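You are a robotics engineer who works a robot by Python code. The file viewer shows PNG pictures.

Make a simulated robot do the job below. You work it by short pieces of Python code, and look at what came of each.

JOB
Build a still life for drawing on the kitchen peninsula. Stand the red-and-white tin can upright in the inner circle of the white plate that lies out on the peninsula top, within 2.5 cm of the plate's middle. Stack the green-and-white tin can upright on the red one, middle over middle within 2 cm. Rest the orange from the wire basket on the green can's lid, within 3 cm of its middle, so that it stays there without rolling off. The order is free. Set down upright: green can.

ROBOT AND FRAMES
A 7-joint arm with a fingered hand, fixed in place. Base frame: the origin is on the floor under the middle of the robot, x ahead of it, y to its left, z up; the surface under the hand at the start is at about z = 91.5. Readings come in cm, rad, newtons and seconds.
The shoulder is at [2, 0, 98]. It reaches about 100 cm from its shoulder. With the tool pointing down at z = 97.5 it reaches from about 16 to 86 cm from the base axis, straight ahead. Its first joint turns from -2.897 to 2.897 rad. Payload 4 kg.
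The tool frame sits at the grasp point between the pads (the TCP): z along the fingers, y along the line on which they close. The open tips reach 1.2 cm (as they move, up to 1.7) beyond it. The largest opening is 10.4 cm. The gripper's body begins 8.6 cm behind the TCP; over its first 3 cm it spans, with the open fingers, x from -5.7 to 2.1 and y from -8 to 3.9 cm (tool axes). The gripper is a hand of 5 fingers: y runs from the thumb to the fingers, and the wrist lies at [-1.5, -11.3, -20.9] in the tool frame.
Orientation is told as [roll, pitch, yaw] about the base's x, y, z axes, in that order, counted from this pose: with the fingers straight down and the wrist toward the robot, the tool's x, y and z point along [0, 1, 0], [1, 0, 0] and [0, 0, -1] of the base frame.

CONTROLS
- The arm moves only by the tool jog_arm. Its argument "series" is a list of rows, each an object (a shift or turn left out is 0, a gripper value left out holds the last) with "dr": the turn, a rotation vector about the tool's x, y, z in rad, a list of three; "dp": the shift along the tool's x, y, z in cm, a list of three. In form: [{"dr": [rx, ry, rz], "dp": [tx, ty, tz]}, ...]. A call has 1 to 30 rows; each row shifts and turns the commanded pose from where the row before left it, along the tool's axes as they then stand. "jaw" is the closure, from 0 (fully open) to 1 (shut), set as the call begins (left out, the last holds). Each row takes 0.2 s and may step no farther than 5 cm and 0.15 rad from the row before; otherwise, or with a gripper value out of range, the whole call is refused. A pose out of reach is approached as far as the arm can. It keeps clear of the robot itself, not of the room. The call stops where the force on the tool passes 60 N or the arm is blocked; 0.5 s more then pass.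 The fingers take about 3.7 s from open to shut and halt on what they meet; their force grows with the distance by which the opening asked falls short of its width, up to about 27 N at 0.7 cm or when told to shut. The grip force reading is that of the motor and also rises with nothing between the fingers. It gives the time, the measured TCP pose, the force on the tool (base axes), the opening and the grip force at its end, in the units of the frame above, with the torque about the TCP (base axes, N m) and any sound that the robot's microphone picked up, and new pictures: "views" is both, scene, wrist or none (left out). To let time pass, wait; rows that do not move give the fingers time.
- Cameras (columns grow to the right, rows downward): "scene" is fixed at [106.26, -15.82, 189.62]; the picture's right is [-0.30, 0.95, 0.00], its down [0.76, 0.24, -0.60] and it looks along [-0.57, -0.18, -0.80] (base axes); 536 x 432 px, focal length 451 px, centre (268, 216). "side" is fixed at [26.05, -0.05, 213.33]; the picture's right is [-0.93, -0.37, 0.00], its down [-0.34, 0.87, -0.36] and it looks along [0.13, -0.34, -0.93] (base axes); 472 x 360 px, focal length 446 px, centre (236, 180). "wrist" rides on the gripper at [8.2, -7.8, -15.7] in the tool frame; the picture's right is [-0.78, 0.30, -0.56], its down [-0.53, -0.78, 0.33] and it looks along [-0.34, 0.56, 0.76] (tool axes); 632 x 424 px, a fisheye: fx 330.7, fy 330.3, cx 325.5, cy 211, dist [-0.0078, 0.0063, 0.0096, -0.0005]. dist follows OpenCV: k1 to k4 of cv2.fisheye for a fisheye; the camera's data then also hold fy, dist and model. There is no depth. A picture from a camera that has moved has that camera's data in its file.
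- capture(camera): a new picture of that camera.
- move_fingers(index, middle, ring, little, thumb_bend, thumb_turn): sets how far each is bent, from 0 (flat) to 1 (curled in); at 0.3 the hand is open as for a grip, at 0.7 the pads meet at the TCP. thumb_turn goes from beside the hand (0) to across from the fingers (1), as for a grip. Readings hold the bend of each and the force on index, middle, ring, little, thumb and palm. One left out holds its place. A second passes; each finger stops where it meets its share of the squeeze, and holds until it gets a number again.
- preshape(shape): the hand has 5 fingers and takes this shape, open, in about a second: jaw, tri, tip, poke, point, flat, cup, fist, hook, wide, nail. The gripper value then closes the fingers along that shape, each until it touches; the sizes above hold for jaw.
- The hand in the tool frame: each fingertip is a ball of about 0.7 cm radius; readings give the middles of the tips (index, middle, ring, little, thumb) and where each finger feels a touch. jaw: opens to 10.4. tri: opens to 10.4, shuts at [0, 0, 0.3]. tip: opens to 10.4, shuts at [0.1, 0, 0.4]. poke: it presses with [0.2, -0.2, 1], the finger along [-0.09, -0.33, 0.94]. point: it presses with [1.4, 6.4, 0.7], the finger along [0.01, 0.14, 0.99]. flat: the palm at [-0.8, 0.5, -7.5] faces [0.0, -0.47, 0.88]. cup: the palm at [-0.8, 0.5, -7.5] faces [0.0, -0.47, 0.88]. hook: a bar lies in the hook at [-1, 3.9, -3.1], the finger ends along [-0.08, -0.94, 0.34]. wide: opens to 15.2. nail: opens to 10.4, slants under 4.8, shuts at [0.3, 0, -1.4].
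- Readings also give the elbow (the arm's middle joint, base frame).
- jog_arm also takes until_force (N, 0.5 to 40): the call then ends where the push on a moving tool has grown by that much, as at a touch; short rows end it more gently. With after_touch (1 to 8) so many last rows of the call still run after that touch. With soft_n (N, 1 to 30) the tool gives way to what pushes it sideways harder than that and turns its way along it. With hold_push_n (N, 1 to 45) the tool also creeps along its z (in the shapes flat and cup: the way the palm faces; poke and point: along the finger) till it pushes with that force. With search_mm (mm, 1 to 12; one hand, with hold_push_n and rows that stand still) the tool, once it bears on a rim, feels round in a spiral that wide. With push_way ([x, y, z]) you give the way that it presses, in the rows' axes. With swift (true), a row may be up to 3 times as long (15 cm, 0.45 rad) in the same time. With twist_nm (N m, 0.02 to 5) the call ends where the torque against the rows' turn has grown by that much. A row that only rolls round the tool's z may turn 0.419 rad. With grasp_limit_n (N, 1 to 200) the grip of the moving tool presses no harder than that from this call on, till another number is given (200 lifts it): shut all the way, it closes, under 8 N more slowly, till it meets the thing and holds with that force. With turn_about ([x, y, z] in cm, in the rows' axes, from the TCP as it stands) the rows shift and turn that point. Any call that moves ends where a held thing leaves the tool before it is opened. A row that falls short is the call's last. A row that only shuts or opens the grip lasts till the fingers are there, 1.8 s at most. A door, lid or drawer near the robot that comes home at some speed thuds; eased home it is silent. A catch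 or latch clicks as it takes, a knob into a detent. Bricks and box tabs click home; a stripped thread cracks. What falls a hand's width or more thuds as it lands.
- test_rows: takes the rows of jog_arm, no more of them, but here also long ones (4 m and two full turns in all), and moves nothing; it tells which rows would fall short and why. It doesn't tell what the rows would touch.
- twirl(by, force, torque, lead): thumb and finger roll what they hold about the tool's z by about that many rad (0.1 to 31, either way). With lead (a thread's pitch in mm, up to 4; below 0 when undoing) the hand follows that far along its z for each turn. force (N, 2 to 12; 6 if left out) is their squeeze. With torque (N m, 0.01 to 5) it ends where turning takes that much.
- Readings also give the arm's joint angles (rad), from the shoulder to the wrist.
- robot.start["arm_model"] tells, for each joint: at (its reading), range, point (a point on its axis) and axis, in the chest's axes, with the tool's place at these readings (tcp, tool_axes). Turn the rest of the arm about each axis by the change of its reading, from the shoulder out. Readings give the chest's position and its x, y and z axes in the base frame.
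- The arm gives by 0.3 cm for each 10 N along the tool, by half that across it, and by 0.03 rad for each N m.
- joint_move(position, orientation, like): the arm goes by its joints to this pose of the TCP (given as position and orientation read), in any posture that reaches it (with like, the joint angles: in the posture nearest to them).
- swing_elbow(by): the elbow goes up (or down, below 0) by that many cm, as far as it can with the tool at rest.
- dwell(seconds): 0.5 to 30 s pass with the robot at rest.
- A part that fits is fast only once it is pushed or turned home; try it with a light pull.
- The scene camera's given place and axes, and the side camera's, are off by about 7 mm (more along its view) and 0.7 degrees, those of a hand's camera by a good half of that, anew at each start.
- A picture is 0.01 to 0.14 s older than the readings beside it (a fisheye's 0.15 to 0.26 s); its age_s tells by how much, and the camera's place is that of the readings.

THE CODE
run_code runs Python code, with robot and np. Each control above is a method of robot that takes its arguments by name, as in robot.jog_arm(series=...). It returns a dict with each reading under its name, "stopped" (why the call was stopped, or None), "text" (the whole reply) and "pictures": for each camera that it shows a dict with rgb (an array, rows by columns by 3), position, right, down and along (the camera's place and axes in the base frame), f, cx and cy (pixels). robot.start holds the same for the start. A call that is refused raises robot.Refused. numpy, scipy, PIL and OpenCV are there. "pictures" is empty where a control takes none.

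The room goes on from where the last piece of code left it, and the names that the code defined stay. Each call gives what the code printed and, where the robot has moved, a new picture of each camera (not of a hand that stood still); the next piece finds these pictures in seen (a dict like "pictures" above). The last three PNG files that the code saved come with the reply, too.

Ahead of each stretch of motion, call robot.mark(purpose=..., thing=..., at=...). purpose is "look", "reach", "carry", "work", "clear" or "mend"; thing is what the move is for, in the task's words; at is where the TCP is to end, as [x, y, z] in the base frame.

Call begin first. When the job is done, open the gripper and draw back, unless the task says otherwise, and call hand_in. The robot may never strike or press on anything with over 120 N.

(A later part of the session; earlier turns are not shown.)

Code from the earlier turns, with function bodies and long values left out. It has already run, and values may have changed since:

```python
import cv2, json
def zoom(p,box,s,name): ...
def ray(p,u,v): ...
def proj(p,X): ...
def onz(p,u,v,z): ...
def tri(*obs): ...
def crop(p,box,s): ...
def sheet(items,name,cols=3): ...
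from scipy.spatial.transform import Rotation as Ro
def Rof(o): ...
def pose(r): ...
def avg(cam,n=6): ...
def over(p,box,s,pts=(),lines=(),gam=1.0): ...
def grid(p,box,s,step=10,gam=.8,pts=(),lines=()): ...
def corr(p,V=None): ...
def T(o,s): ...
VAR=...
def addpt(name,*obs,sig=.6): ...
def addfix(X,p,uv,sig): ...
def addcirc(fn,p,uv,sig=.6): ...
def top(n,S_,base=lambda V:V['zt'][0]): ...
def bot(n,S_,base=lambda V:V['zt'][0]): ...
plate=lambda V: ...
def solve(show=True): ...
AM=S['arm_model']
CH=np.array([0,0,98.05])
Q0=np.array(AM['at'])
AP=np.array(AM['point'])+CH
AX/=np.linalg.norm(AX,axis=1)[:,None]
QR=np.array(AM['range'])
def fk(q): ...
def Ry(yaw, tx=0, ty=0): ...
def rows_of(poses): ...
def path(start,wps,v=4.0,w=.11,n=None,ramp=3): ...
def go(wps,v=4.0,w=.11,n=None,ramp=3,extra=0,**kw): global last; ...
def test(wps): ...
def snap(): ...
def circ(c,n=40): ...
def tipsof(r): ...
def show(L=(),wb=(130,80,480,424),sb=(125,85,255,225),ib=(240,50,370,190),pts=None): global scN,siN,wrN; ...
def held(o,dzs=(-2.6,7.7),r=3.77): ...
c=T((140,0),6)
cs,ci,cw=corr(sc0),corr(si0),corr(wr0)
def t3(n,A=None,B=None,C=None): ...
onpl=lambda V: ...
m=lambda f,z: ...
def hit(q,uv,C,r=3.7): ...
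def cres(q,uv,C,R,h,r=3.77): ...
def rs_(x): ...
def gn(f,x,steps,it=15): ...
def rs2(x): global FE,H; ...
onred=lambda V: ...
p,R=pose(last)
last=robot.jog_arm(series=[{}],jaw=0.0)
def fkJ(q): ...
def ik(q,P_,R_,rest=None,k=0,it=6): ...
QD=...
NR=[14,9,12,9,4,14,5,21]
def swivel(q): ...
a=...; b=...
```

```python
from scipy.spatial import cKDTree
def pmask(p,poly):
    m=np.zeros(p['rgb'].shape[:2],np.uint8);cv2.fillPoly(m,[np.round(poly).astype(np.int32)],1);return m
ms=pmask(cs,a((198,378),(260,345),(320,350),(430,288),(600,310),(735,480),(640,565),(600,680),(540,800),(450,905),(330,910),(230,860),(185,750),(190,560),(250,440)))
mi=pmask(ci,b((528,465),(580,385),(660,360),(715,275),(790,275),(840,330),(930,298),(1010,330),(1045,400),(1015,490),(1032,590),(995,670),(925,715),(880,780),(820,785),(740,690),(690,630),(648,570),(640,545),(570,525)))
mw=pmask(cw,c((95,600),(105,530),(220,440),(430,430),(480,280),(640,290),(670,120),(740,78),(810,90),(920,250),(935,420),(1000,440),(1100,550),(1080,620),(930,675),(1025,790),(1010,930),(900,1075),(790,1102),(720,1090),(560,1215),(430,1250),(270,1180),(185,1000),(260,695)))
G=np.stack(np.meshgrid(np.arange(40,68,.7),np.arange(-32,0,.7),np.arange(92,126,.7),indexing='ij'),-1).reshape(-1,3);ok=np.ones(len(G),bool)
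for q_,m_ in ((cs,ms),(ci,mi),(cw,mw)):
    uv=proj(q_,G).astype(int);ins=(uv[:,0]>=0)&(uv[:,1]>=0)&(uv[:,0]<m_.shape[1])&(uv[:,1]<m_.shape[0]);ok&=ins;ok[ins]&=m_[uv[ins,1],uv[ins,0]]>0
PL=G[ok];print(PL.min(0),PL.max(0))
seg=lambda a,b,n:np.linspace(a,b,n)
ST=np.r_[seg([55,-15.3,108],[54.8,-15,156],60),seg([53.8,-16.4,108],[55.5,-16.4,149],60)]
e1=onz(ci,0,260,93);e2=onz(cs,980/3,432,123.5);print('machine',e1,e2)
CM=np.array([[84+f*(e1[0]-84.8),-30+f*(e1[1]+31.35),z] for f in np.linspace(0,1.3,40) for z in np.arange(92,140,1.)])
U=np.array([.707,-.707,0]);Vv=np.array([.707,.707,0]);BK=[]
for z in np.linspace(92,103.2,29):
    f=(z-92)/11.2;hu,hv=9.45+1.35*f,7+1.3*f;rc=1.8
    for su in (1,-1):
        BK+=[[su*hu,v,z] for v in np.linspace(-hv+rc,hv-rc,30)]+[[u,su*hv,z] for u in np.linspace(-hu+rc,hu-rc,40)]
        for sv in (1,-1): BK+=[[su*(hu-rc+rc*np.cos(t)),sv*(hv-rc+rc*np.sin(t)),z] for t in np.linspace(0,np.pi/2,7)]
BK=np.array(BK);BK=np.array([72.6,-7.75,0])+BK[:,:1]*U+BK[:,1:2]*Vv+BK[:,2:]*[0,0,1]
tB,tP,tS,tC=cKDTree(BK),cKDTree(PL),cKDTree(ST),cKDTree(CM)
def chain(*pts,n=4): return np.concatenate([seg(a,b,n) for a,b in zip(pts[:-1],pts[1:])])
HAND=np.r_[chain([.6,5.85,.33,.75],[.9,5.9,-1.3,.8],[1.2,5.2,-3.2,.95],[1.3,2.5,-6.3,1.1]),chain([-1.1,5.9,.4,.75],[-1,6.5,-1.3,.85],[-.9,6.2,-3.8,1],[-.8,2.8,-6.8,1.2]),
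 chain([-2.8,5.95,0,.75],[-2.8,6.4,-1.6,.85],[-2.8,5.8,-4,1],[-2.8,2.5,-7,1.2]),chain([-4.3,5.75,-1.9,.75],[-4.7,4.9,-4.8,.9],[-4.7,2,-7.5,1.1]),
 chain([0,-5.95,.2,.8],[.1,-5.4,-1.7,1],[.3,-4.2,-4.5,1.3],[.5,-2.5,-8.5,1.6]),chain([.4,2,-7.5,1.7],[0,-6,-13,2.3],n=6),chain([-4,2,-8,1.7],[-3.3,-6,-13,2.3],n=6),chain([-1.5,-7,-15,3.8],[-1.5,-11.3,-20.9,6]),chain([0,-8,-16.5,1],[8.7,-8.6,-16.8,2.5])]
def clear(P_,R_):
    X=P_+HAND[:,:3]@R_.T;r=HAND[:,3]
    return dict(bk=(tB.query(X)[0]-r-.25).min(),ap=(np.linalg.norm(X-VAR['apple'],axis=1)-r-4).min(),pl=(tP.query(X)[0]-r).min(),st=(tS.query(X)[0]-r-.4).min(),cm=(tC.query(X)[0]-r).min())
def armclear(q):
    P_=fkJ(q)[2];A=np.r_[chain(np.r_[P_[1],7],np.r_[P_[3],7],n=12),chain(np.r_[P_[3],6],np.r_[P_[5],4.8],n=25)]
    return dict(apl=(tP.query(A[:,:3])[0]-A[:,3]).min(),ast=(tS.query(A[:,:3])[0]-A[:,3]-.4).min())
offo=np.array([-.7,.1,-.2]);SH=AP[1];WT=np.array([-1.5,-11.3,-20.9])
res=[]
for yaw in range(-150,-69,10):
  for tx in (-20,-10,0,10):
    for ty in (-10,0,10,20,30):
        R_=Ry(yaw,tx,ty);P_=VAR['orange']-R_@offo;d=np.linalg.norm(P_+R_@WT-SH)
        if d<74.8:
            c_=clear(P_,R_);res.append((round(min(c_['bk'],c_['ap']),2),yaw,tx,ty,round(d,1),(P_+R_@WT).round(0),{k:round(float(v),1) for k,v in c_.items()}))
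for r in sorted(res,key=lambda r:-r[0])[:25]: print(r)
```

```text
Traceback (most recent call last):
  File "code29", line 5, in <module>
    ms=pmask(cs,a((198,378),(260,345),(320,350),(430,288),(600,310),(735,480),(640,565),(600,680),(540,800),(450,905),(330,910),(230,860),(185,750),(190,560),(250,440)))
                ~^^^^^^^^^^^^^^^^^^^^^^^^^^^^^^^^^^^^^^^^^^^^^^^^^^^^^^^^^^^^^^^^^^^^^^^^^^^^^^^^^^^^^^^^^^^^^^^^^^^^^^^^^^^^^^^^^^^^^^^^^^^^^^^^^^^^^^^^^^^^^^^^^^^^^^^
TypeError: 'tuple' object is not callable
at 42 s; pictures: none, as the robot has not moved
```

```python
a=T((270,170),6);b=T((20,160),6);c=T((140,0),6)
ms=pmask(cs,a((198,378),(260,345),(320,350),(430,288),(600,310),(735,480),(640,565),(600,680),(540,800),(450,905),(330,910),(230,860),(185,750),(190,560),(250,440)))
mi=pmask(ci,b((528,465),(580,385),(660,360),(715,275),(790,275),(840,330),(930,298),(1010,330),(1045,400),(1015,490),(1032,590),(995,670),(925,715),(880,780),(820,785),(740,690),(690,630),(648,570),(640,545),(570,525)))
mw=pmask(cw,c((95,600),(105,530),(220,440),(430,430),(480,280),(640,290),(670,120),(740,78),(810,90),(920,250),(935,420),(1000,440),(1100,550),(1080,620),(930,675),(1025,790),(1010,930),(900,1075),(790,1102),(720,1090),(560,1215),(430,1250),(270,1180),(185,1000),(260,695)))
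G=np.stack(np.meshgrid(np.arange(40,68,.7),np.arange(-32,0,.7),np.arange(92,126,.7),indexing='ij'),-1).reshape(-1,3);ok=np.ones(len(G),bool)
for q_,m_ in ((cs,ms),(ci,mi),(cw,mw)):
    uv=proj(q_,G).astype(int);ins=(uv[:,0]>=0)&(uv[:,1]>=0)&(uv[:,0]<m_.shape[1])&(uv[:,1]<m_.shape[0]);ok&=ins;ok[ins]&=m_[uv[ins,1],uv[ins,0]]>0
PL=G[ok];print(PL.min(0),PL.max(0))
seg=lambda a,b,n:np.linspace(a,b,n)
ST=np.r_[seg([55,-15.3,108],[54.8,-15,156],60),seg([53.8,-16.4,108],[55.5,-16.4,149],60)]
e1=onz(ci,0,260,93);e2=onz(cs,980/3,432,123.5);print('machine',e1,e2)
CM=np.array([[84+f*(e1[0]-84.8),-30+f*(e1[1]+31.35),z] for f in np.linspace(0,1.3,40) for z in np.arange(92,140,1.)])
U=np.array([.707,-.707,0]);Vv=np.array([.707,.707,0]);BK=[]
for z in np.linspace(92,103.2,29):
    f=(z-92)/11.2;hu,hv=9.45+1.35*f,7+1.3*f;rc=1.8
    for su in (1,-1):
        BK+=[[su*hu,v,z] for v in np.linspace(-hv+rc,hv-rc,30)]+[[u,su*hv,z] for u in np.linspace(-hu+rc,hu-rc,40)]
        for sv in (1,-1): BK+=[[su*(hu-rc+rc*np.cos(t)),sv*(hv-rc+rc*np.sin(t)),z] for t in np.linspace(0,np.pi/2,7)]
BK=np.array(BK);BK=np.array([72.6,-7.75,0])+BK[:,:1]*U+BK[:,1:2]*Vv+BK[:,2:]*[0,0,1]
tB,tP,tS,tC=cKDTree(BK),cKDTree(PL),cKDTree(ST),cKDTree(CM)
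def chain(*pts,n=4): return np.concatenate([seg(a,b,n) for a,b in zip(pts[:-1],pts[1:])])
HAND=np.r_[chain([.6,5.85,.33,.75],[.9,5.9,-1.3,.8],[1.2,5.2,-3.2,.95],[1.3,2.5,-6.3,1.1]),chain([-1.1,5.9,.4,.75],[-1,6.5,-1.3,.85],[-.9,6.2,-3.8,1],[-.8,2.8,-6.8,1.2]),
 chain([-2.8,5.95,0,.75],[-2.8,6.4,-1.6,.85],[-2.8,5.8,-4,1],[-2.8,2.5,-7,1.2]),chain([-4.3,5.75,-1.9,.75],[-4.7,4.9,-4.8,.9],[-4.7,2,-7.5,1.1]),
 chain([0,-5.95,.2,.8],[.1,-5.4,-1.7,1],[.3,-4.2,-4.5,1.3],[.5,-2.5,-8.5,1.6]),chain([.4,2,-7.5,1.7],[0,-6,-13,2.3],n=6),chain([-4,2,-8,1.7],[-3.3,-6,-13,2.3],n=6),chain([-1.5,-7,-15,3.8],[-1.5,-11.3,-20.9,6]),chain([0,-8,-16.5,1],[8.7,-8.6,-16.8,2.5])]
def clear(P_,R_):
    X=P_+HAND[:,:3]@R_.T;r=HAND[:,3]
    return dict(bk=(tB.query(X)[0]-r-.25).min(),ap=(np.linalg.norm(X-VAR['apple'],axis=1)-r-4).min(),pl=(tP.query(X)[0]-r).min(),st=(tS.query(X)[0]-r-.4).min(),cm=(tC.query(X)[0]-r).min())
def armclear(q):
    P_=fkJ(q)[2];A=np.r_[chain(np.r_[P_[1],7],np.r_[P_[3],7],n=12),chain(np.r_[P_[3],6],np.r_[P_[5],4.8],n=25)]
    return dict(apl=(tP.query(A[:,:3])[0]-A[:,3]).min(),ast=(tS.query(A[:,:3])[0]-A[:,3]-.4).min())
offo=np.array([-.7,.1,-.2]);SH=AP[1];WT=np.array([-1.5,-11.3,-20.9])
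res=[]
for yaw in range(-150,-69,10):
  for tx in (-20,-10,0,10):
    for ty in (-10,0,10,20,30):
        R_=Ry(yaw,tx,ty);P_=VAR['orange']-R_@offo;d=np.linalg.norm(P_+R_@WT-SH)
        if d<74.8:
            c_=clear(P_,R_);res.append((round(float(min(c_['bk'],c_['ap'])),2),yaw,tx,ty,round(float(d),1),(P_+R_@WT).round(0),{k:round(float(v),1) for k,v in c_.items()}))
for r in sorted(res,key=lambda r:-r[0])[:25]: print(r)
```

```text
[ 44.2 -25.   92. ] [ 65.9  -6.8 121.4]
machine [95.20796616  1.15374483 93.        ] [ 90.59802463 -12.36317879 123.5       ]
(0.09, -100, -10, 10, 74.0, array([ 74.,   4., 114.]), {'bk': 0.1, 'ap': 3.0, 'pl': 4.7, 'st': 15.4, 'cm': 6.2})
(-0.01, -110, -10, 20, 73.5, array([ 74.,   5., 113.]), {'bk': -0.0, 'ap': 2.3, 'pl': 4.4, 'st': 15.1, 'cm': 7.2})
(-0.07, -140, 10, 30, 74.4, array([ 74.,   3., 115.]), {'bk': -0.1, 'ap': -0.1, 'pl': 5.2, 'st': 15.7, 'cm': 8.7})
(-0.08, -130, 0, 30, 74.4, array([ 75.,   5., 113.]), {'bk': -0.1, 'ap': 0.5, 'pl': 4.9, 'st': 15.6, 'cm': 8.0})
(-0.14, -100, -10, 20, 70.7, array([ 71.,   5., 113.]), {'bk': -0.1, 'ap': 2.5, 'pl': 4.2, 'st': 14.7, 'cm': 9.3})
(-0.15, -90, -20, 10, 71.3, array([ 72.,   7., 111.]), {'bk': -0.1, 'ap': 1.9, 'pl': 4.9, 'st': 15.6, 'cm': 9.1})
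(-0.18, -110, -10, 30, 70.5, array([ 71.,   6., 111.]), {'bk': -0.2, 'ap': 1.0, 'pl': 4.4, 'st': 14.8, 'cm': 10.4})
(-0.22, -100, 0, 10, 73.7, array([ 73.,   1., 116.]), {'bk': -0.2, 'ap': 3.1, 'pl': 4.2, 'st': 15.0, 'cm': 6.0})
(-0.25, -120, 0, 20, 74.7, array([ 75.,   3., 115.]), {'bk': -0.3, 'ap': 2.4, 'pl': 4.5, 'st': 14.9, 'cm': 6.2})
(-0.27, -130, 10, 30, 72.1, array([ 72.,   2., 115.]), {'bk': -0.3, 'ap': 0.8, 'pl': 4.6, 'st': 14.9, 'cm': 9.6})
(-0.28, -90, -20, 0, 74.5, array([ 75.,   7., 111.]), {'bk': -0.3, 'ap': 2.2, 'pl': 5.5, 'st': 16.6, 'cm': 6.4})
(-0.29, -110, 0, 20, 72.4, array([ 72.,   2., 115.]), {'bk': -0.3, 'ap': 2.9, 'pl': 4.1, 'st': 14.5, 'cm': 7.7})
(-0.31, -120, -10, 30, 73.5, array([ 74.,   7., 111.]), {'bk': -0.3, 'ap': 0.7, 'pl': 4.8, 'st': 15.5, 'cm': 8.4})
(-0.31, -100, -10, 30, 67.5, array([ 68.,   5., 111.]), {'bk': -0.3, 'ap': 1.3, 'pl': 3.7, 'st': 14.2, 'cm': 11.0})
(-0.32, -120, 0, 30, 71.7, array([ 72.,   4., 113.]), {'bk': -0.3, 'ap': 1.1, 'pl': 4.5, 'st': 14.8, 'cm': 9.5})
(-0.33, -90, -10, 20, 68.0, array([ 68.,   4., 113.]), {'bk': -0.3, 'ap': 1.7, 'pl': 3.9, 'st': 14.4, 'cm': 10.0})
(-0.35, -90, -20, 20, 68.2, array([ 69.,   7., 110.]), {'bk': -0.3, 'ap': 1.5, 'pl': 4.4, 'st': 14.7, 'cm': 10.2})
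(-0.36, -110, 0, 30, 69.1, array([ 69.,   4., 113.]), {'bk': -0.4, 'ap': 1.7, 'pl': 3.7, 'st': 14.2, 'cm': 11.0})
(-0.36, -100, -20, 10, 74.4, array([ 75.,   7., 111.]), {'bk': -0.4, 'ap': 2.9, 'pl': 4.8, 'st': 15.9, 'cm': 6.4})
(-0.39, -100, 0, 20, 70.1, array([ 70.,   2., 115.]), {'bk': -0.4, 'ap': 2.7, 'pl': 3.7, 'st': 14.3, 'cm': 9.2})
(-0.4, -110, 10, 10, 74.8, array([ 74.,  -2., 118.]), {'bk': -0.4, 'ap': 4.1, 'pl': 3.8, 'st': 14.6, 'cm': 4.7})
(-0.44, -120, 10, 20, 73.0, array([ 73.,  -0., 117.]), {'bk': -0.4, 'ap': 2.8, 'pl': 3.8, 'st': 14.3, 'cm': 7.1})
(-0.44, -90, -10, 10, 71.4, array([ 72.,   4., 114.]), {'bk': -0.4, 'ap': 2.0, 'pl': 4.5, 'st': 15.2, 'cm': 8.5})
(-0.47, -120, 10, 30, 69.8, array([ 70.,   2., 115.]), {'bk': -0.5, 'ap': 1.6, 'pl': 3.7, 'st': 14.2, 'cm': 10.5})
(-0.47, -100, 10, 10, 73.4, array([ 73.,  -3., 118.]), {'bk': -0.5, 'ap': 3.2, 'pl': 3.7, 'st': 14.7, 'cm': 5.7})
at 42 s; pictures: none, as the robot has not moved
```

```python
HAND0=HAND.copy()
def setopen(op):
    global HAND
    HAND=HAND0.copy();d=(10.4-op)/2
    f=np.clip((HAND0[:,2]+7.5)/7.8,0,1)**1.5
    HAND[:44,1]-=d*f[:44];HAND[44:56,1]+=d*f[44:56]
setopen(9.7);offo=np.array([-.4,.3,0.])
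res=[]
for yaw in range(-180,180,5):
  for tx in range(-30,31,5):
    for ty in range(-45,46,5):
        R_=Ry(yaw,tx,ty);P_=VAR['orange']-R_@offo;d=np.linalg.norm(P_+R_@WT-SH)
        if d<74.6:
            X=P_+HAND[:,:3]@R_.T;db=tB.query(X)[0]-HAND[:,3]-.25
            if db.min()<0.2: continue
            c_=clear(P_,R_);res.append((round(float(min(c_['bk'],c_['ap'],c_['pl']/2)),2),yaw,tx,ty,round(float(d),1),(P_+R_@WT).round(0),{k:round(float(v),1) for k,v in c_.items()},HAND[db.argmin()].round(1)))
res.sort(key=lambda r:-r[0])
for r in [r for r in res if r[1]<-45][:18]+[r for r in res if r[1]>=-45][:12]: print(r)
print(np.linalg.norm(AP[3]-AP[1]),np.linalg.norm(AP[5]-AP[3]))
```

```text
(0.53, -95, -15, 5, 74.2, array([ 74.,   6., 113.]), {'bk': 0.5, 'ap': 2.3, 'pl': 4.9, 'st': 15.8, 'cm': 6.5}, array([0.6, 5.5, 0.3, 0.8]))
(0.47, -100, -15, 10, 74.0, array([ 74.,   6., 112.]), {'bk': 0.5, 'ap': 2.6, 'pl': 4.5, 'st': 15.5, 'cm': 6.7}, array([-4.3,  5.5, -1.9,  0.8]))
(0.43, -105, -15, 15, 73.9, array([ 74.,   7., 112.]), {'bk': 0.4, 'ap': 2.6, 'pl': 4.4, 'st': 15.4, 'cm': 7.0}, array([-4.3,  5.5, -1.9,  0.8]))
(0.43, -95, -15, 10, 72.5, array([ 73.,   6., 112.]), {'bk': 0.4, 'ap': 2.1, 'pl': 4.6, 'st': 15.3, 'cm': 7.9}, array([-4.3,  5.5, -1.9,  0.8]))
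(0.39, -95, -10, 5, 74.2, array([ 74.,   4., 114.]), {'bk': 0.4, 'ap': 2.3, 'pl': 4.8, 'st': 15.6, 'cm': 6.3}, array([-4.3,  5.5, -1.9,  0.8]))
(0.31, -100, -15, 15, 72.4, array([ 73.,   6., 112.]), {'bk': 0.3, 'ap': 2.4, 'pl': 4.4, 'st': 15.1, 'cm': 8.2}, array([-4.3,  5.5, -1.9,  0.8]))
(0.3, -130, 0, 30, 74.3, array([ 75.,   5., 113.]), {'bk': 0.3, 'ap': 0.3, 'pl': 5.0, 'st': 15.6, 'cm': 8.3}, array([-2.8,  6.2, -1.6,  0.8]))
(0.3, -90, -20, 10, 71.0, array([ 72.,   7., 111.]), {'bk': 0.3, 'ap': 1.6, 'pl': 4.8, 'st': 15.3, 'cm': 9.5}, array([ -1.5,  -7. , -15. ,   3.8]))
(0.3, -90, -15, 10, 71.1, array([ 71.,   6., 112.]), {'bk': 0.3, 'ap': 1.7, 'pl': 4.6, 'st': 15.1, 'cm': 9.2}, array([0.6, 5.5, 0.3, 0.8]))
(0.28, -90, -20, 15, 69.4, array([ 70.,   7., 110.]), {'bk': 0.3, 'ap': 1.4, 'pl': 4.5, 'st': 14.9, 'cm': 10.6}, array([ -1.5,  -8.4, -17. ,   4.5]))
(0.27, -100, -10, 10, 73.8, array([ 74.,   5., 114.]), {'bk': 0.3, 'ap': 2.7, 'pl': 4.5, 'st': 15.2, 'cm': 6.6}, array([-4.3,  5.5, -1.9,  0.8]))
(0.26, -125, -5, 30, 73.9, array([ 74.,   6., 112.]), {'bk': 0.3, 'ap': 0.5, 'pl': 4.9, 'st': 15.6, 'cm': 8.3}, array([-2.8,  6.2, -1.6,  0.8]))
(0.26, -95, -15, 15, 70.9, array([ 71.,   6., 112.]), {'bk': 0.3, 'ap': 2.0, 'pl': 4.4, 'st': 14.9, 'cm': 9.4}, array([-4.3,  5.5, -1.9,  0.8]))
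(0.26, -90, -15, 5, 72.8, array([ 73.,   6., 113.]), {'bk': 0.3, 'ap': 1.8, 'pl': 4.9, 'st': 15.6, 'cm': 7.8}, array([0.6, 5.5, 0.3, 0.8]))
(0.26, -90, -15, 15, 69.4, array([ 70.,   6., 112.]), {'bk': 0.3, 'ap': 1.5, 'pl': 4.2, 'st': 14.7, 'cm': 10.5}, array([-4.3,  5.5, -1.9,  0.8]))
(0.24, -110, -10, 20, 73.3, array([ 74.,   6., 113.]), {'bk': 0.2, 'ap': 2.2, 'pl': 4.3, 'st': 15.0, 'cm': 7.6}, array([-2.8,  6.2, -1.6,  0.8]))
(0.24, -105, -15, 20, 72.3, array([ 73.,   7., 111.]), {'bk': 0.2, 'ap': 2.0, 'pl': 4.3, 'st': 15.1, 'cm': 8.5}, array([ -1.5,  -7. , -15. ,   3.8]))
(0.23, -95, -10, 10, 72.5, array([ 73.,   4., 114.]), {'bk': 0.2, 'ap': 2.2, 'pl': 4.5, 'st': 15.1, 'cm': 7.7}, array([-4.3,  5.5, -1.9,  0.8]))
(0.36, 25, 0, -40, 59.9, array([ 60.,  -4., 112.]), {'bk': 0.4, 'ap': 0.5, 'pl': 0.7, 'st': 5.6, 'cm': 7.7}, array([  5.8,  -8.4, -16.7,   2. ]))
(0.35, 15, -5, -35, 60.1, array([ 60.,  -4., 112.]), {'bk': 0.4, 'ap': 0.3, 'pl': 1.2, 'st': 6.1, 'cm': 7.5}, array([-2.8,  5.6,  0. ,  0.8]))
(0.35, 45, 5, -5, 71.3, array([ 68., -17., 118.]), {'bk': 0.3, 'ap': 4.1, 'pl': 0.9, 'st': 7.2, 'cm': 7.0}, array([-1. ,  6.3, -1.3,  0.8]))
(0.33, 45, 5, 0, 72.8, array([ 70., -19., 118.]), {'bk': 0.3, 'ap': 4.4, 'pl': 0.7, 'st': 7.8, 'cm': 6.7}, array([-1. ,  6.3, -1.3,  0.8]))
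(0.3, 20, 0, -35, 61.2, array([ 61.,  -4., 113.]), {'bk': 0.5, 'ap': 0.8, 'pl': 0.6, 'st': 6.0, 'cm': 7.5}, array([-0.9,  6.1, -3.8,  1. ]))
(0.28, 20, 5, -35, 62.9, array([ 63.,  -4., 114.]), {'bk': 0.3, 'ap': 0.9, 'pl': 1.8, 'st': 7.6, 'cm': 7.2}, array([-0.9,  6.1, -3.8,  1. ]))
(0.26, 20, 0, -40, 60.4, array([ 61.,  -3., 112.]), {'bk': 0.4, 'ap': 0.3, 'pl': 2.1, 'st': 7.1, 'cm': 7.6}, array([-0.9,  6.1, -3.8,  1. ]))
(0.22, 15, 0, -35, 61.8, array([ 62.,  -3., 113.]), {'bk': 0.2, 'ap': 0.5, 'pl': 1.9, 'st': 7.4, 'cm': 7.3}, array([-2.8,  5.6,  0. ,  0.8]))
(0.21, 10, -10, -30, 59.4, array([ 60.,  -5., 112.]), {'bk': 0.2, 'ap': 0.3, 'pl': 0.5, 'st': 5.1, 'cm': 7.5}, array([-2.8,  5.6,  0. ,  0.8]))
(0.2, 25, 5, -35, 62.4, array([ 62.,  -5., 114.]), {'bk': 0.2, 'ap': 1.1, 'pl': 0.5, 'st': 6.3, 'cm': 7.4}, array([-0.9,  6.1, -3.8,  1. ]))
(0.17, 40, 5, -5, 70.6, array([ 68., -17., 118.]), {'bk': 0.4, 'ap': 4.4, 'pl': 0.3, 'st': 6.6, 'cm': 6.8}, array([-1. ,  6.3, -1.3,  0.8]))
(0.12, 20, -5, -40, 58.8, array([ 59.,  -4., 111.]), {'bk': 0.5, 'ap': 0.1, 'pl': 0.9, 'st': 5.7, 'cm': 7.7}, array([  5.8,  -8.4, -16.7,   2. ]))
37.99313359016338 37.99424430094642
at 42 s; pictures: none, as the robot has not moved
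```

```python
Ror=Ry(-96,-14,7);gor=VAR['orange']-Ror@offo;print(gor,Ror[:,2],np.linalg.norm(gor+Ror@WT-SH))
def orc(P_,R_):
    X=P_+HAND[:,:3]@R_.T;return (np.linalg.norm(X-VAR['orange'],axis=1)-HAND[:,3]-4).min()
for nm,dv in (('tool',-Ror[:,2]),('half',(-Ror[:,2]+[0,0,1])/2)):
    for h in (0,2,4,6,8,10,12): print(nm,h,{k:round(float(v),1) for k,v in clear(gor+dv*h,Ror).items()},round(orc(gor+dv*h,Ror),1))
pre=gor-Ror[:,2]*11
p,R=pose(last);up=(p+[0,.3,5.6],R)
WP=[([25,-58,120],Ry(-75,-3,0)),([30,-28,123],Ry(-82,-8,3)),([40,-3,123],Ry(-88,-12,5)),([56,5,121],Ry(-92,-14,7)),([69,1,115],Ry(-95,-14,7)),(pre,Ror)]
def sim(q,ps,k=.012,pr=True):
    q=np.array(q,float)
    for (a_,A_),(b_,B_) in zip(ps[:-1],ps[1:]):
        q0=q.copy()
        for P_,R_ in path((a_,A_),[(b_,B_)],n=2,ramp=.1)[1:]: q=ik(q,P_,R_,Q0,k)
        if pr: print(b_.round(0),q.round(2),round(swivel(q)),round(abs(q-q0).max(),2),{k_:round(float(v),1) for k_,v in {**clear(b_,B_),**armclear(q)}.items() if k_ not in ('ap',)})
    return q
ps=path(up,WP,v=4.6);print(len(ps)-1)
q=sim(last['joint angles'],[pose(last)]+ps)
```

```text
[ 76.22632264 -10.64079391  95.70296806] [ 0.09477346 -0.25260845 -0.96291587] 73.81058008613927
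tool 0 {'bk': 0.5, 'ap': 2.4, 'pl': 4.8, 'st': 15.6, 'cm': 6.8} 0.6
tool 2 {'bk': 0.9, 'ap': 2.4, 'pl': 4.1, 'st': 15.0, 'cm': 7.1} 0.8
tool 4 {'bk': 1.4, 'ap': 2.7, 'pl': 3.6, 'st': 14.4, 'cm': 7.4} 1.7
tool 6 {'bk': 1.4, 'ap': 3.4, 'pl': 3.6, 'st': 14.1, 'cm': 7.8} 3.0
tool 8 {'bk': 1.4, 'ap': 4.5, 'pl': 3.9, 'st': 14.0, 'cm': 8.1} 4.5
tool 10 {'bk': 1.4, 'ap': 5.9, 'pl': 4.4, 'st': 13.9, 'cm': 8.4} 6.2
tool 12 {'bk': 2.3, 'ap': 7.4, 'pl': 4.9, 'st': 13.9, 'cm': 8.8} 8.0
half 0 {'bk': 0.5, 'ap': 2.4, 'pl': 4.8, 'st': 15.6, 'cm': 6.8} 0.6
half 2 {'bk': 0.8, 'ap': 2.6, 'pl': 4.1, 'st': 15.0, 'cm': 6.9} 1.0
half 4 {'bk': 1.2, 'ap': 2.9, 'pl': 3.6, 'st': 14.5, 'cm': 7.1} 1.8
half 6 {'bk': 1.6, 'ap': 3.7, 'pl': 3.8, 'st': 14.2, 'cm': 7.3} 2.9
half 8 {'bk': 1.9, 'ap': 4.8, 'pl': 4.2, 'st': 14.1, 'cm': 7.4} 4.4
half 10 {'bk': 2.0, 'ap': 6.2, 'pl': 4.7, 'st': 14.1, 'cm': 7.6} 5.9
half 12 {'bk': 2.9, 'ap': 7.7, 'pl': 5.3, 'st': 14.0, 'cm': 7.8} 7.7
29
[ 24. -71. 117.] [-1.66 -0.88 -2.15  0.43 -0.96  1.37  0.11] -50 0.25 {'bk': 62.3, 'pl': 43.1, 'st': 46.4, 'cm': 58.4, 'apl': 33.8, 'ast': 43.0}
[ 24. -70. 117.] [-1.62 -0.84 -2.13  0.51 -0.95  1.35  0.16] -49 0.08 {'bk': 61.8, 'pl': 42.4, 'st': 45.6, 'cm': 57.9, 'apl': 34.5, 'ast': 43.8}
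[ 24. -67. 118.] [-1.54 -0.77 -2.1   0.67 -0.92  1.31  0.24] -47 0.16 {'bk': 60.6, 'pl': 41.0, 'st': 43.5, 'cm': 56.8, 'apl': 35.6, 'ast': 44.8}
[ 24. -63. 119.] [-1.43 -0.66 -2.05  0.86 -0.87  1.25  0.34] -43 0.19 {'bk': 58.8, 'pl': 38.8, 'st': 40.1, 'cm': 55.1, 'apl': 36.6, 'ast': 43.6}
[ 25. -59. 120.] [-1.31 -0.55 -1.99  1.03 -0.81  1.2   0.44] -38 0.17 {'bk': 56.6, 'pl': 36.5, 'st': 36.5, 'cm': 53.4, 'apl': 37.2, 'ast': 41.3}
[ 25. -55. 121.] [-1.2  -0.43 -1.92  1.18 -0.74  1.15  0.51] -32 0.14 {'bk': 54.1, 'pl': 33.9, 'st': 32.7, 'cm': 51.7, 'apl': 37.6, 'ast': 38.1}
[ 26. -50. 121.] [-1.07 -0.31 -1.84  1.29 -0.65  1.12  0.55] -25 0.13 {'bk': 51.6, 'pl': 31.3, 'st': 29.1, 'cm': 50.2, 'apl': 37.4, 'ast': 34.9}
[ 27. -46. 122.] [-0.85 -0.15 -1.71  1.39 -0.49  1.07  0.54] -13 0.22 {'bk': 49.1, 'pl': 28.7, 'st': 25.6, 'cm': 48.9, 'apl': 35.2, 'ast': 32.0}
[ 27. -41. 122.] [-0.41 -0.18 -1.15  1.47 -0.6   1.12  0.69] -15 0.56 {'bk': 46.9, 'pl': 26.5, 'st': 22.5, 'cm': 48.0, 'apl': 33.3, 'ast': 29.5}
[ 28. -37. 123.] [-0.32 -0.26 -0.89  1.54 -0.74  1.21  0.86] -20 0.26 {'bk': 44.1, 'pl': 24.0, 'st': 19.7, 'cm': 47.5, 'apl': 31.8, 'ast': 27.3}
[ 29. -33. 123.] [-0.29 -0.31 -0.72  1.6  -0.82  1.3   1.  ] -21 0.18 {'bk': 41.2, 'pl': 21.3, 'st': 17.5, 'cm': 47.2, 'apl': 30.5, 'ast': 25.5}
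[ 30. -28. 123.] [-0.29 -0.33 -0.57  1.64 -0.87  1.39  1.13] -20 0.14 {'bk': 38.4, 'pl': 19.0, 'st': 15.8, 'cm': 47.2, 'apl': 29.2, 'ast': 24.2}
[ 31. -24. 123.] [-0.29 -0.34 -0.46  1.66 -0.89  1.47  1.25] -16 0.12 {'bk': 35.9, 'pl': 17.4, 'st': 14.9, 'cm': 47.4, 'apl': 28.3, 'ast': 23.5}
[ 32. -20. 123.] [-0.32 -0.32 -0.36  1.67 -0.9   1.55  1.36] -12 0.11 {'bk': 33.7, 'pl': 15.9, 'st': 15.0, 'cm': 47.5, 'apl': 28.0, 'ast': 23.4}
[ 34. -15. 123.] [-0.35 -0.28 -0.27  1.66 -0.89  1.63  1.47] -8 0.11 {'bk': 31.7, 'pl': 15.0, 'st': 16.0, 'cm': 47.4, 'apl': 28.2, 'ast': 24.0}
[ 35. -11. 123.] [-0.38 -0.22 -0.2   1.62 -0.89  1.7   1.57] -4 0.1 {'bk': 30.1, 'pl': 13.8, 'st': 16.8, 'cm': 47.1, 'apl': 28.9, 'ast': 25.0}
[ 37.  -7. 123.] [-0.42 -0.14 -0.15  1.57 -0.88  1.77  1.66] -2 0.09 {'bk': 28.7, 'pl': 12.2, 'st': 15.6, 'cm': 46.4, 'apl': 29.9, 'ast': 26.4}
[ 40.  -3. 123.] [-0.46 -0.05 -0.12  1.49 -0.87  1.82  1.73] 0 0.1 {'bk': 27.5, 'pl': 10.9, 'st': 14.6, 'cm': 45.0, 'apl': 31.0, 'ast': 27.8}
[ 43.  -0. 123.] [-0.49  0.07 -0.11  1.38 -0.87  1.85  1.78] 1 0.11 {'bk': 25.2, 'pl': 10.0, 'st': 13.5, 'cm': 42.7, 'apl': 31.7, 'ast': 28.8}
[ 47.   2. 122.] [-0.51  0.19 -0.13  1.26 -0.86  1.87  1.79] 2 0.12 {'bk': 22.9, 'pl': 9.9, 'st': 12.9, 'cm': 39.8, 'apl': 31.7, 'ast': 29.6}
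[ 51.   4. 122.] [-0.52  0.32 -0.16  1.12 -0.84  1.88  1.79] 4 0.14 {'bk': 20.9, 'pl': 10.5, 'st': 13.0, 'cm': 36.5, 'apl': 31.3, 'ast': 29.9}
[ 55.   5. 121.] [-0.51  0.46 -0.19  0.96 -0.83  1.89  1.76] 6 0.16 {'bk': 19.1, 'pl': 11.0, 'st': 13.2, 'cm': 32.6, 'apl': 30.1, 'ast': 29.5}
[ 59.   5. 120.] [-0.47  0.59 -0.22  0.79 -0.8   1.89  1.72] 9 0.17 {'bk': 17.2, 'pl': 10.4, 'st': 13.2, 'cm': 28.2, 'apl': 28.1, 'ast': 28.3}
[ 63.   4. 118.] [-0.41  0.72 -0.25  0.62 -0.76  1.89  1.67] 11 0.17 {'bk': 14.4, 'pl': 9.1, 'st': 13.0, 'cm': 23.9, 'apl': 25.2, 'ast': 26.6}
[ 67.   2. 116.] [-0.35  0.86 -0.27  0.43 -0.73  1.9   1.62] 14 0.19 {'bk': 11.1, 'pl': 8.2, 'st': 13.4, 'cm': 19.7, 'apl': 21.3, 'ast': 24.6}
[ 70.   0. 114.] [-0.28  1.01 -0.29  0.23 -0.7   1.93  1.56] 16 0.2 {'bk': 8.1, 'pl': 7.6, 'st': 13.7, 'cm': 15.9, 'apl': 16.9, 'ast': 22.3}
[ 73.  -3. 111.] [-0.2   1.16 -0.3  -0.   -0.68  1.96  1.5 ] -165 0.23 {'bk': 5.4, 'pl': 6.5, 'st': 13.9, 'cm': 12.8, 'apl': 11.7, 'ast': 19.4}
[ 74.  -5. 109.] [-0.12  1.3  -0.31 -0.21 -0.66  1.99  1.44] -162 0.21 {'bk': 3.0, 'pl': 5.2, 'st': 13.9, 'cm': 10.4, 'apl': 7.7, 'ast': 16.6}
[ 75.  -7. 107.] [-0.13  1.21 -0.31  0.03 -0.64  1.87  1.52] 18 0.24 {'bk': 1.9, 'pl': 4.8, 'st': 13.9, 'cm': 9.1, 'apl': 8.7, 'ast': 16.2}
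[ 75.  -8. 106.] [-0.13  1.19 -0.32  0.07 -0.62  1.84  1.54] 18 0.05 {'bk': 1.7, 'pl': 4.6, 'st': 13.9, 'cm': 8.6, 'apl': 8.6, 'ast': 15.8}
at 42 s; pictures: none, as the robot has not moved
```

```python
Ror=Ry(-96,-14,9);gor=VAR['orange']-Ror@offo;pre=gor+np.array([-1.3,2.3,10.5]);Rpre=Ry(-95,-14,16)
WP=[([25,-58,120],Ry(-72,-3,0)),([30,-28,122],Ry(-72,-7,5)),([40,-4,122],Ry(-75,-10,10)),([56,4,120],Ry(-84,-13,14)),([68,0,114.5],Ry(-91,-14,16)),(pre,Rpre)]
ps=path(up,WP,v=4.5);print(len(ps)-1)
q=sim(last['joint angles'],[pose(last)]+ps)
q=sim(q,path((pre,Rpre),[(gor,Ror)],n=6,ramp=.1))
print(robot.test_rows(series=rows_of([pose(last)]+ps[:1]+ps[2:-2]+ps[-1:]+[(gor,Ror)]))['text'])
```

```text
29
[ 24. -71. 117.] [-1.66 -0.88 -2.15  0.43 -0.96  1.37  0.11] -50 0.25 {'bk': 62.3, 'pl': 43.1, 'st': 46.4, 'cm': 58.4, 'apl': 33.8, 'ast': 43.0}
[ 24. -70. 117.] [-1.62 -0.84 -2.13  0.51 -0.95  1.35  0.15] -49 0.08 {'bk': 61.8, 'pl': 42.5, 'st': 45.6, 'cm': 58.0, 'apl': 34.5, 'ast': 43.8}
[ 24. -67. 118.] [-1.54 -0.77 -2.09  0.66 -0.92  1.31  0.22] -47 0.15 {'bk': 60.7, 'pl': 41.1, 'st': 43.5, 'cm': 56.9, 'apl': 35.6, 'ast': 44.9}
[ 24. -64. 119.] [-1.42 -0.67 -2.04  0.85 -0.86  1.25  0.31] -44 0.19 {'bk': 59.0, 'pl': 39.0, 'st': 40.3, 'cm': 55.4, 'apl': 36.6, 'ast': 44.0}
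[ 25. -59. 120.] [-1.3  -0.56 -1.97  1.02 -0.8   1.19  0.38] -40 0.17 {'bk': 56.9, 'pl': 36.8, 'st': 36.8, 'cm': 54.0, 'apl': 37.3, 'ast': 42.0}
[ 25. -55. 120.] [-1.18 -0.46 -1.89  1.17 -0.72  1.14  0.44] -35 0.15 {'bk': 54.5, 'pl': 34.4, 'st': 33.3, 'cm': 52.5, 'apl': 37.7, 'ast': 39.2}
[ 26. -51. 121.] [-1.03 -0.35 -1.8   1.29 -0.63  1.1   0.46] -28 0.14 {'bk': 52.1, 'pl': 31.9, 'st': 30.0, 'cm': 51.3, 'apl': 37.9, 'ast': 36.5}
[ 27. -46. 121.] [-0.8  -0.22 -1.64  1.4  -0.48  1.05  0.45] -19 0.23 {'bk': 49.8, 'pl': 29.5, 'st': 26.8, 'cm': 50.4, 'apl': 36.5, 'ast': 33.9}
[ 27. -42. 121.] [-0.29 -0.16 -1.13  1.49 -0.41  1.03  0.47] -13 0.51 {'bk': 47.6, 'pl': 27.4, 'st': 24.1, 'cm': 49.8, 'apl': 34.7, 'ast': 31.8}
[ 28. -38. 122.] [-0.22 -0.27 -0.88  1.56 -0.59  1.1   0.66] -20 0.26 {'bk': 44.8, 'pl': 24.7, 'st': 21.7, 'cm': 49.5, 'apl': 33.3, 'ast': 29.9}
[ 29. -33. 122.] [-0.18 -0.33 -0.7   1.63 -0.68  1.16  0.8 ] -22 0.18 {'bk': 42.0, 'pl': 22.0, 'st': 19.9, 'cm': 49.5, 'apl': 32.2, 'ast': 28.4}
[ 30. -29. 122.] [-0.16 -0.37 -0.56  1.68 -0.73  1.22  0.92] -22 0.14 {'bk': 39.3, 'pl': 19.7, 'st': 18.6, 'cm': 49.8, 'apl': 31.2, 'ast': 27.2}
[ 31. -25. 122.] [-0.16 -0.39 -0.43  1.72 -0.77  1.28  1.05] -19 0.13 {'bk': 36.8, 'pl': 17.9, 'st': 17.8, 'cm': 50.0, 'apl': 30.3, 'ast': 26.5}
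[ 32. -21. 122.] [-0.17 -0.4  -0.32  1.74 -0.78  1.34  1.17] -14 0.12 {'bk': 34.5, 'pl': 16.5, 'st': 17.8, 'cm': 49.1, 'apl': 29.7, 'ast': 26.1}
[ 33. -16. 122.] [-0.18 -0.38 -0.22  1.75 -0.79  1.39  1.28] -9 0.12 {'bk': 32.4, 'pl': 14.1, 'st': 18.2, 'cm': 48.4, 'apl': 29.6, 'ast': 26.3}
[ 35. -12. 122.] [-0.21 -0.34 -0.13  1.73 -0.8   1.45  1.4 ] -5 0.11 {'bk': 30.7, 'pl': 12.6, 'st': 16.1, 'cm': 47.8, 'apl': 29.8, 'ast': 26.8}
[ 37.  -8. 122.] [-0.24 -0.28 -0.05  1.7  -0.81  1.5   1.5 ] -2 0.11 {'bk': 28.4, 'pl': 10.8, 'st': 14.5, 'cm': 47.2, 'apl': 30.4, 'ast': 27.5}
[ 39.  -5. 122.] [-0.27 -0.2   0.01  1.65 -0.82  1.54  1.6 ] 0 0.1 {'bk': 26.1, 'pl': 9.3, 'st': 13.4, 'cm': 46.0, 'apl': 30.9, 'ast': 28.3}
[ 43.  -2. 122.] [-0.3  -0.09  0.04  1.56 -0.84  1.59  1.7 ] 0 0.11 {'bk': 23.9, 'pl': 8.4, 'st': 12.3, 'cm': 44.0, 'apl': 31.0, 'ast': 28.7}
[ 46.   1. 122.] [-0.34  0.03  0.05  1.47 -0.87  1.62  1.78] 0 0.12 {'bk': 21.7, 'pl': 8.5, 'st': 11.7, 'cm': 41.5, 'apl': 31.0, 'ast': 29.0}
[ 50.   3. 121.] [-0.37  0.15  0.04  1.35 -0.89  1.65  1.83] 0 0.12 {'bk': 19.7, 'pl': 9.0, 'st': 11.7, 'cm': 38.5, 'apl': 30.8, 'ast': 29.3}
[ 54.   4. 120.] [-0.39  0.28  0.01  1.22 -0.9   1.66  1.85] 0 0.13 {'bk': 18.0, 'pl': 9.5, 'st': 11.9, 'cm': 35.1, 'apl': 29.9, 'ast': 29.0}
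[ 59.   4. 119.] [-0.39  0.4  -0.04  1.09 -0.89  1.66  1.86] 1 0.13 {'bk': 16.1, 'pl': 9.0, 'st': 11.8, 'cm': 31.2, 'apl': 28.1, 'ast': 27.8}
[ 63.   3. 118.] [-0.37  0.51 -0.08  0.98 -0.88  1.64  1.85] 3 0.11 {'bk': 14.0, 'pl': 7.5, 'st': 11.6, 'cm': 27.3, 'apl': 25.8, 'ast': 26.1}
[ 66.   1. 116.] [-0.35  0.62 -0.12  0.87 -0.85  1.62  1.84] 5 0.11 {'bk': 10.6, 'pl': 6.6, 'st': 11.7, 'cm': 23.6, 'apl': 23.3, 'ast': 24.3}
[ 69.  -1. 113.] [-0.31  0.72 -0.16  0.77 -0.82  1.61  1.84] 7 0.1 {'bk': 7.7, 'pl': 5.9, 'st': 12.1, 'cm': 20.0, 'apl': 20.9, 'ast': 22.5}
[ 72.  -3. 111.] [-0.27  0.81 -0.19  0.69 -0.79  1.58  1.83] 9 0.09 {'bk': 5.3, 'pl': 5.0, 'st': 12.4, 'cm': 16.5, 'apl': 18.0, 'ast': 20.5}
[ 74.  -6. 108.] [-0.23  0.87 -0.21  0.65 -0.76  1.55  1.82] 10 0.07 {'bk': 3.2, 'pl': 4.0, 'st': 12.6, 'cm': 13.7, 'apl': 15.3, 'ast': 18.5}
[ 75.  -8. 107.] [-0.21  0.91 -0.24  0.63 -0.73  1.52  1.82] 12 0.04 {'bk': 2.3, 'pl': 3.8, 'st': 12.8, 'cm': 12.2, 'apl': 13.7, 'ast': 17.3}
[ 75.  -8. 106.] [-0.2   0.92 -0.26  0.62 -0.71  1.51  1.82] 13 0.02 {'bk': 2.1, 'pl': 3.7, 'st': 12.9, 'cm': 11.6, 'apl': 13.1, 'ast': 16.9}
[ 75.  -9. 104.] [-0.2   0.95 -0.28  0.62 -0.69  1.5   1.82] 14 0.03 {'bk': 1.8, 'pl': 3.4, 'st': 13.0, 'cm': 10.9, 'apl': 12.4, 'ast': 16.6}
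[ 75.  -9. 103.] [-0.2   0.98 -0.3   0.61 -0.67  1.5   1.81] 15 0.03 {'bk': 1.7, 'pl': 3.1, 'st': 13.3, 'cm': 10.2, 'apl': 11.6, 'ast': 16.4}
[ 76.  -9. 101.] [-0.2   1.01 -0.32  0.6  -0.64  1.49  1.81] 16 0.03 {'bk': 1.3, 'pl': 2.9, 'st': 13.6, 'cm': 9.5, 'apl': 10.9, 'ast': 16.2}
[ 76. -10.  99.] [-0.19  1.04 -0.34  0.59 -0.62  1.49  1.8 ] 17 0.03 {'bk': 1.0, 'pl': 3.3, 'st': 14.2, 'cm': 8.8, 'apl': 10.2, 'ast': 15.9}
[ 76. -10.  97.] [-0.19  1.07 -0.35  0.57 -0.6   1.49  1.79] 18 0.03 {'bk': 0.7, 'pl': 3.9, 'st': 14.8, 'cm': 8.0, 'apl': 9.4, 'ast': 15.7}
[ 76. -11.  96.] [-0.18  1.11 -0.37  0.55 -0.58  1.5   1.79] 19 0.04 {'bk': 0.4, 'pl': 4.6, 'st': 15.4, 'cm': 7.3, 'apl': 8.6, 'ast': 15.4}
every row is in reach
fingertips at the last pose, as now bent (base frame): [[76.1, -16.5, 97.0], [74.4, -16.4, 96.6], [72.8, -16.2, 96.6], [70.9, -15.3, 98.3], [76.9, -5.0, 94.1]]
at 42 s; pictures: scene, wrist, side
```

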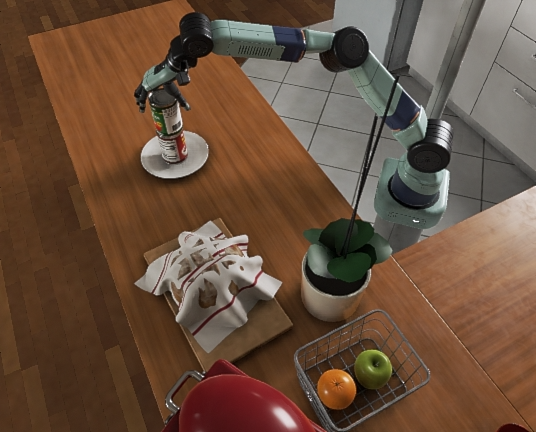

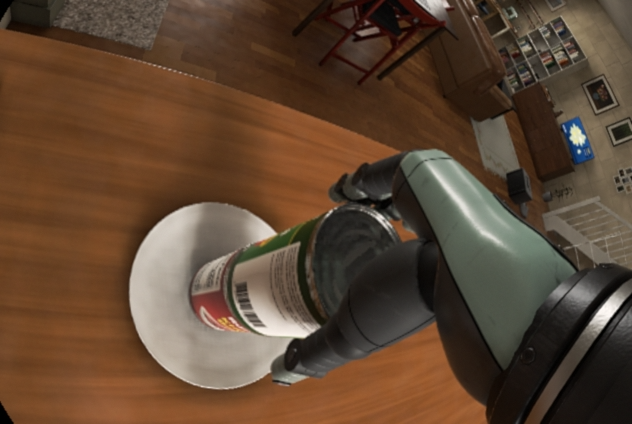

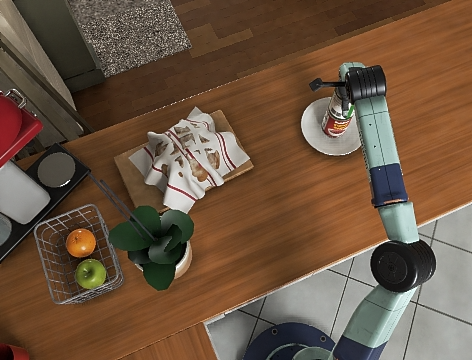

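```python
p,R=pose(last);Rup=R@Ro.from_rotvec([-.05,0,0]).as_matrix()
go([(p+[0,.1,4],R@Ro.from_rotvec([-.02,0,0]).as_matrix()),(p+[0,.5,6.3],Rup)],v=2.6,ramp=2)
if last['position'][2]>117 and not last['stopped']:
    robot.mark(purpose='reach',thing='orange',at=gor.round(1).tolist())
    go(WP[:-1]+[(pre+[-.2,.3,1],Rpre)],v=4.5,jaw=0.06)
def sph(q,C,r):
    d=C-q['position'];d/=np.linalg.norm(d);u=np.cross(d,[0,0,1]);u/=np.linalg.norm(u);v=np.cross(d,u);t=np.linspace(0,2*np.pi,50)[:,None];D=np.linalg.norm(C-q['position']);return C+r/np.sqrt(1-r*r/D/D)*(np.cos(t)*u+np.sin(t)*v)
def showo(C,r=4.,wb=(130,80,480,424),sb=(270,270,440,432),ib=(10,180,150,342),L=[]):
    global scN,siN,wrN
    scN,siN,wrN=snap();t=tipsof(last)
    g=lambda q,bx,s,st:grid(corr(q),bx,s,st,pts=t,lines=[sph(corr(q),C,r)]+L)
    g(wrN,wb,4,20).save('a.png');sheet([g(scN,sb,5,10),g(siN,ib,5,10)],'b.png')
showo(VAR['orange'])
```

```text
5 rows
t: 43.0
position: [23.52, -70.39, 117.5]
orientation: [-0.092, -0.04, -1.246]
ft_force: [0.2, -0.5, -0.6]
moment: [0.0, 0.03, -0.01]
opening: 10.16
grasp_force: 0.0
shape: jaw
bend: [0.31, 0.3, 0.3, 0.31, 0.3, 0.97]
finger forces: [0.0, 0.0, 0.0, 0.0, 0.0, 0.0]
fingertips: [[0.59, 5.98, 0.16], [-1.08, 5.8, 0.47], [-2.73, 5.88, 0.09], [-4.43, 5.68, -1.87], [0.03, -5.98, 0.18]]
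joint angles: [-1.599, -0.834, -2.122, 0.532, -0.951, 1.299, 0.15]
elbow: [2.81, -28.3, 123.63]
joints allow a turn about the tool's z of: [0.873, -0.524]
chest position: [-0.04, -0.03, 98.05]
chest axes: [[1.0, 0.0, 0.0], [0.0, 1.0, 0.0], [0.0, 0.0, 1.0]]
29 rows
t: 49.6
position: [74.9, -8.46, 107.09]
orientation: [0.283, -0.242, -1.697]
ft_force: [-0.4, -0.4, 0.1]
moment: [-0.01, 0.0, 0.0]
opening: 9.58
grasp_force: 0.0
shape: jaw
bend: [0.32, 0.32, 0.32, 0.33, 0.34, 0.97]
finger forces: [0.0, 0.1, 0.0, 0.0, 0.0, 0.0]
fingertips: [[0.61, 5.55, 0.44], [-1.07, 5.6, 0.42], [-2.72, 5.55, 0.15], [-4.36, 5.48, -1.8], [-0.06, -5.72, 0.16]]
joint angles: [-0.414, 1.304, -1.925, 0.588, 0.864, 1.562, 1.381]
elbow: [35.65, 14.84, 107.76]
joints allow a turn about the tool's z of: [0.175, -2.967]
chest position: [-0.04, -0.03, 98.05]
chest axes: [[1.0, 0.0, 0.0], [0.0, 1.0, 0.0], [0.0, 0.0, 1.0]]
at 50 s; pictures: scene, wrist, side, a.png, b.png
```

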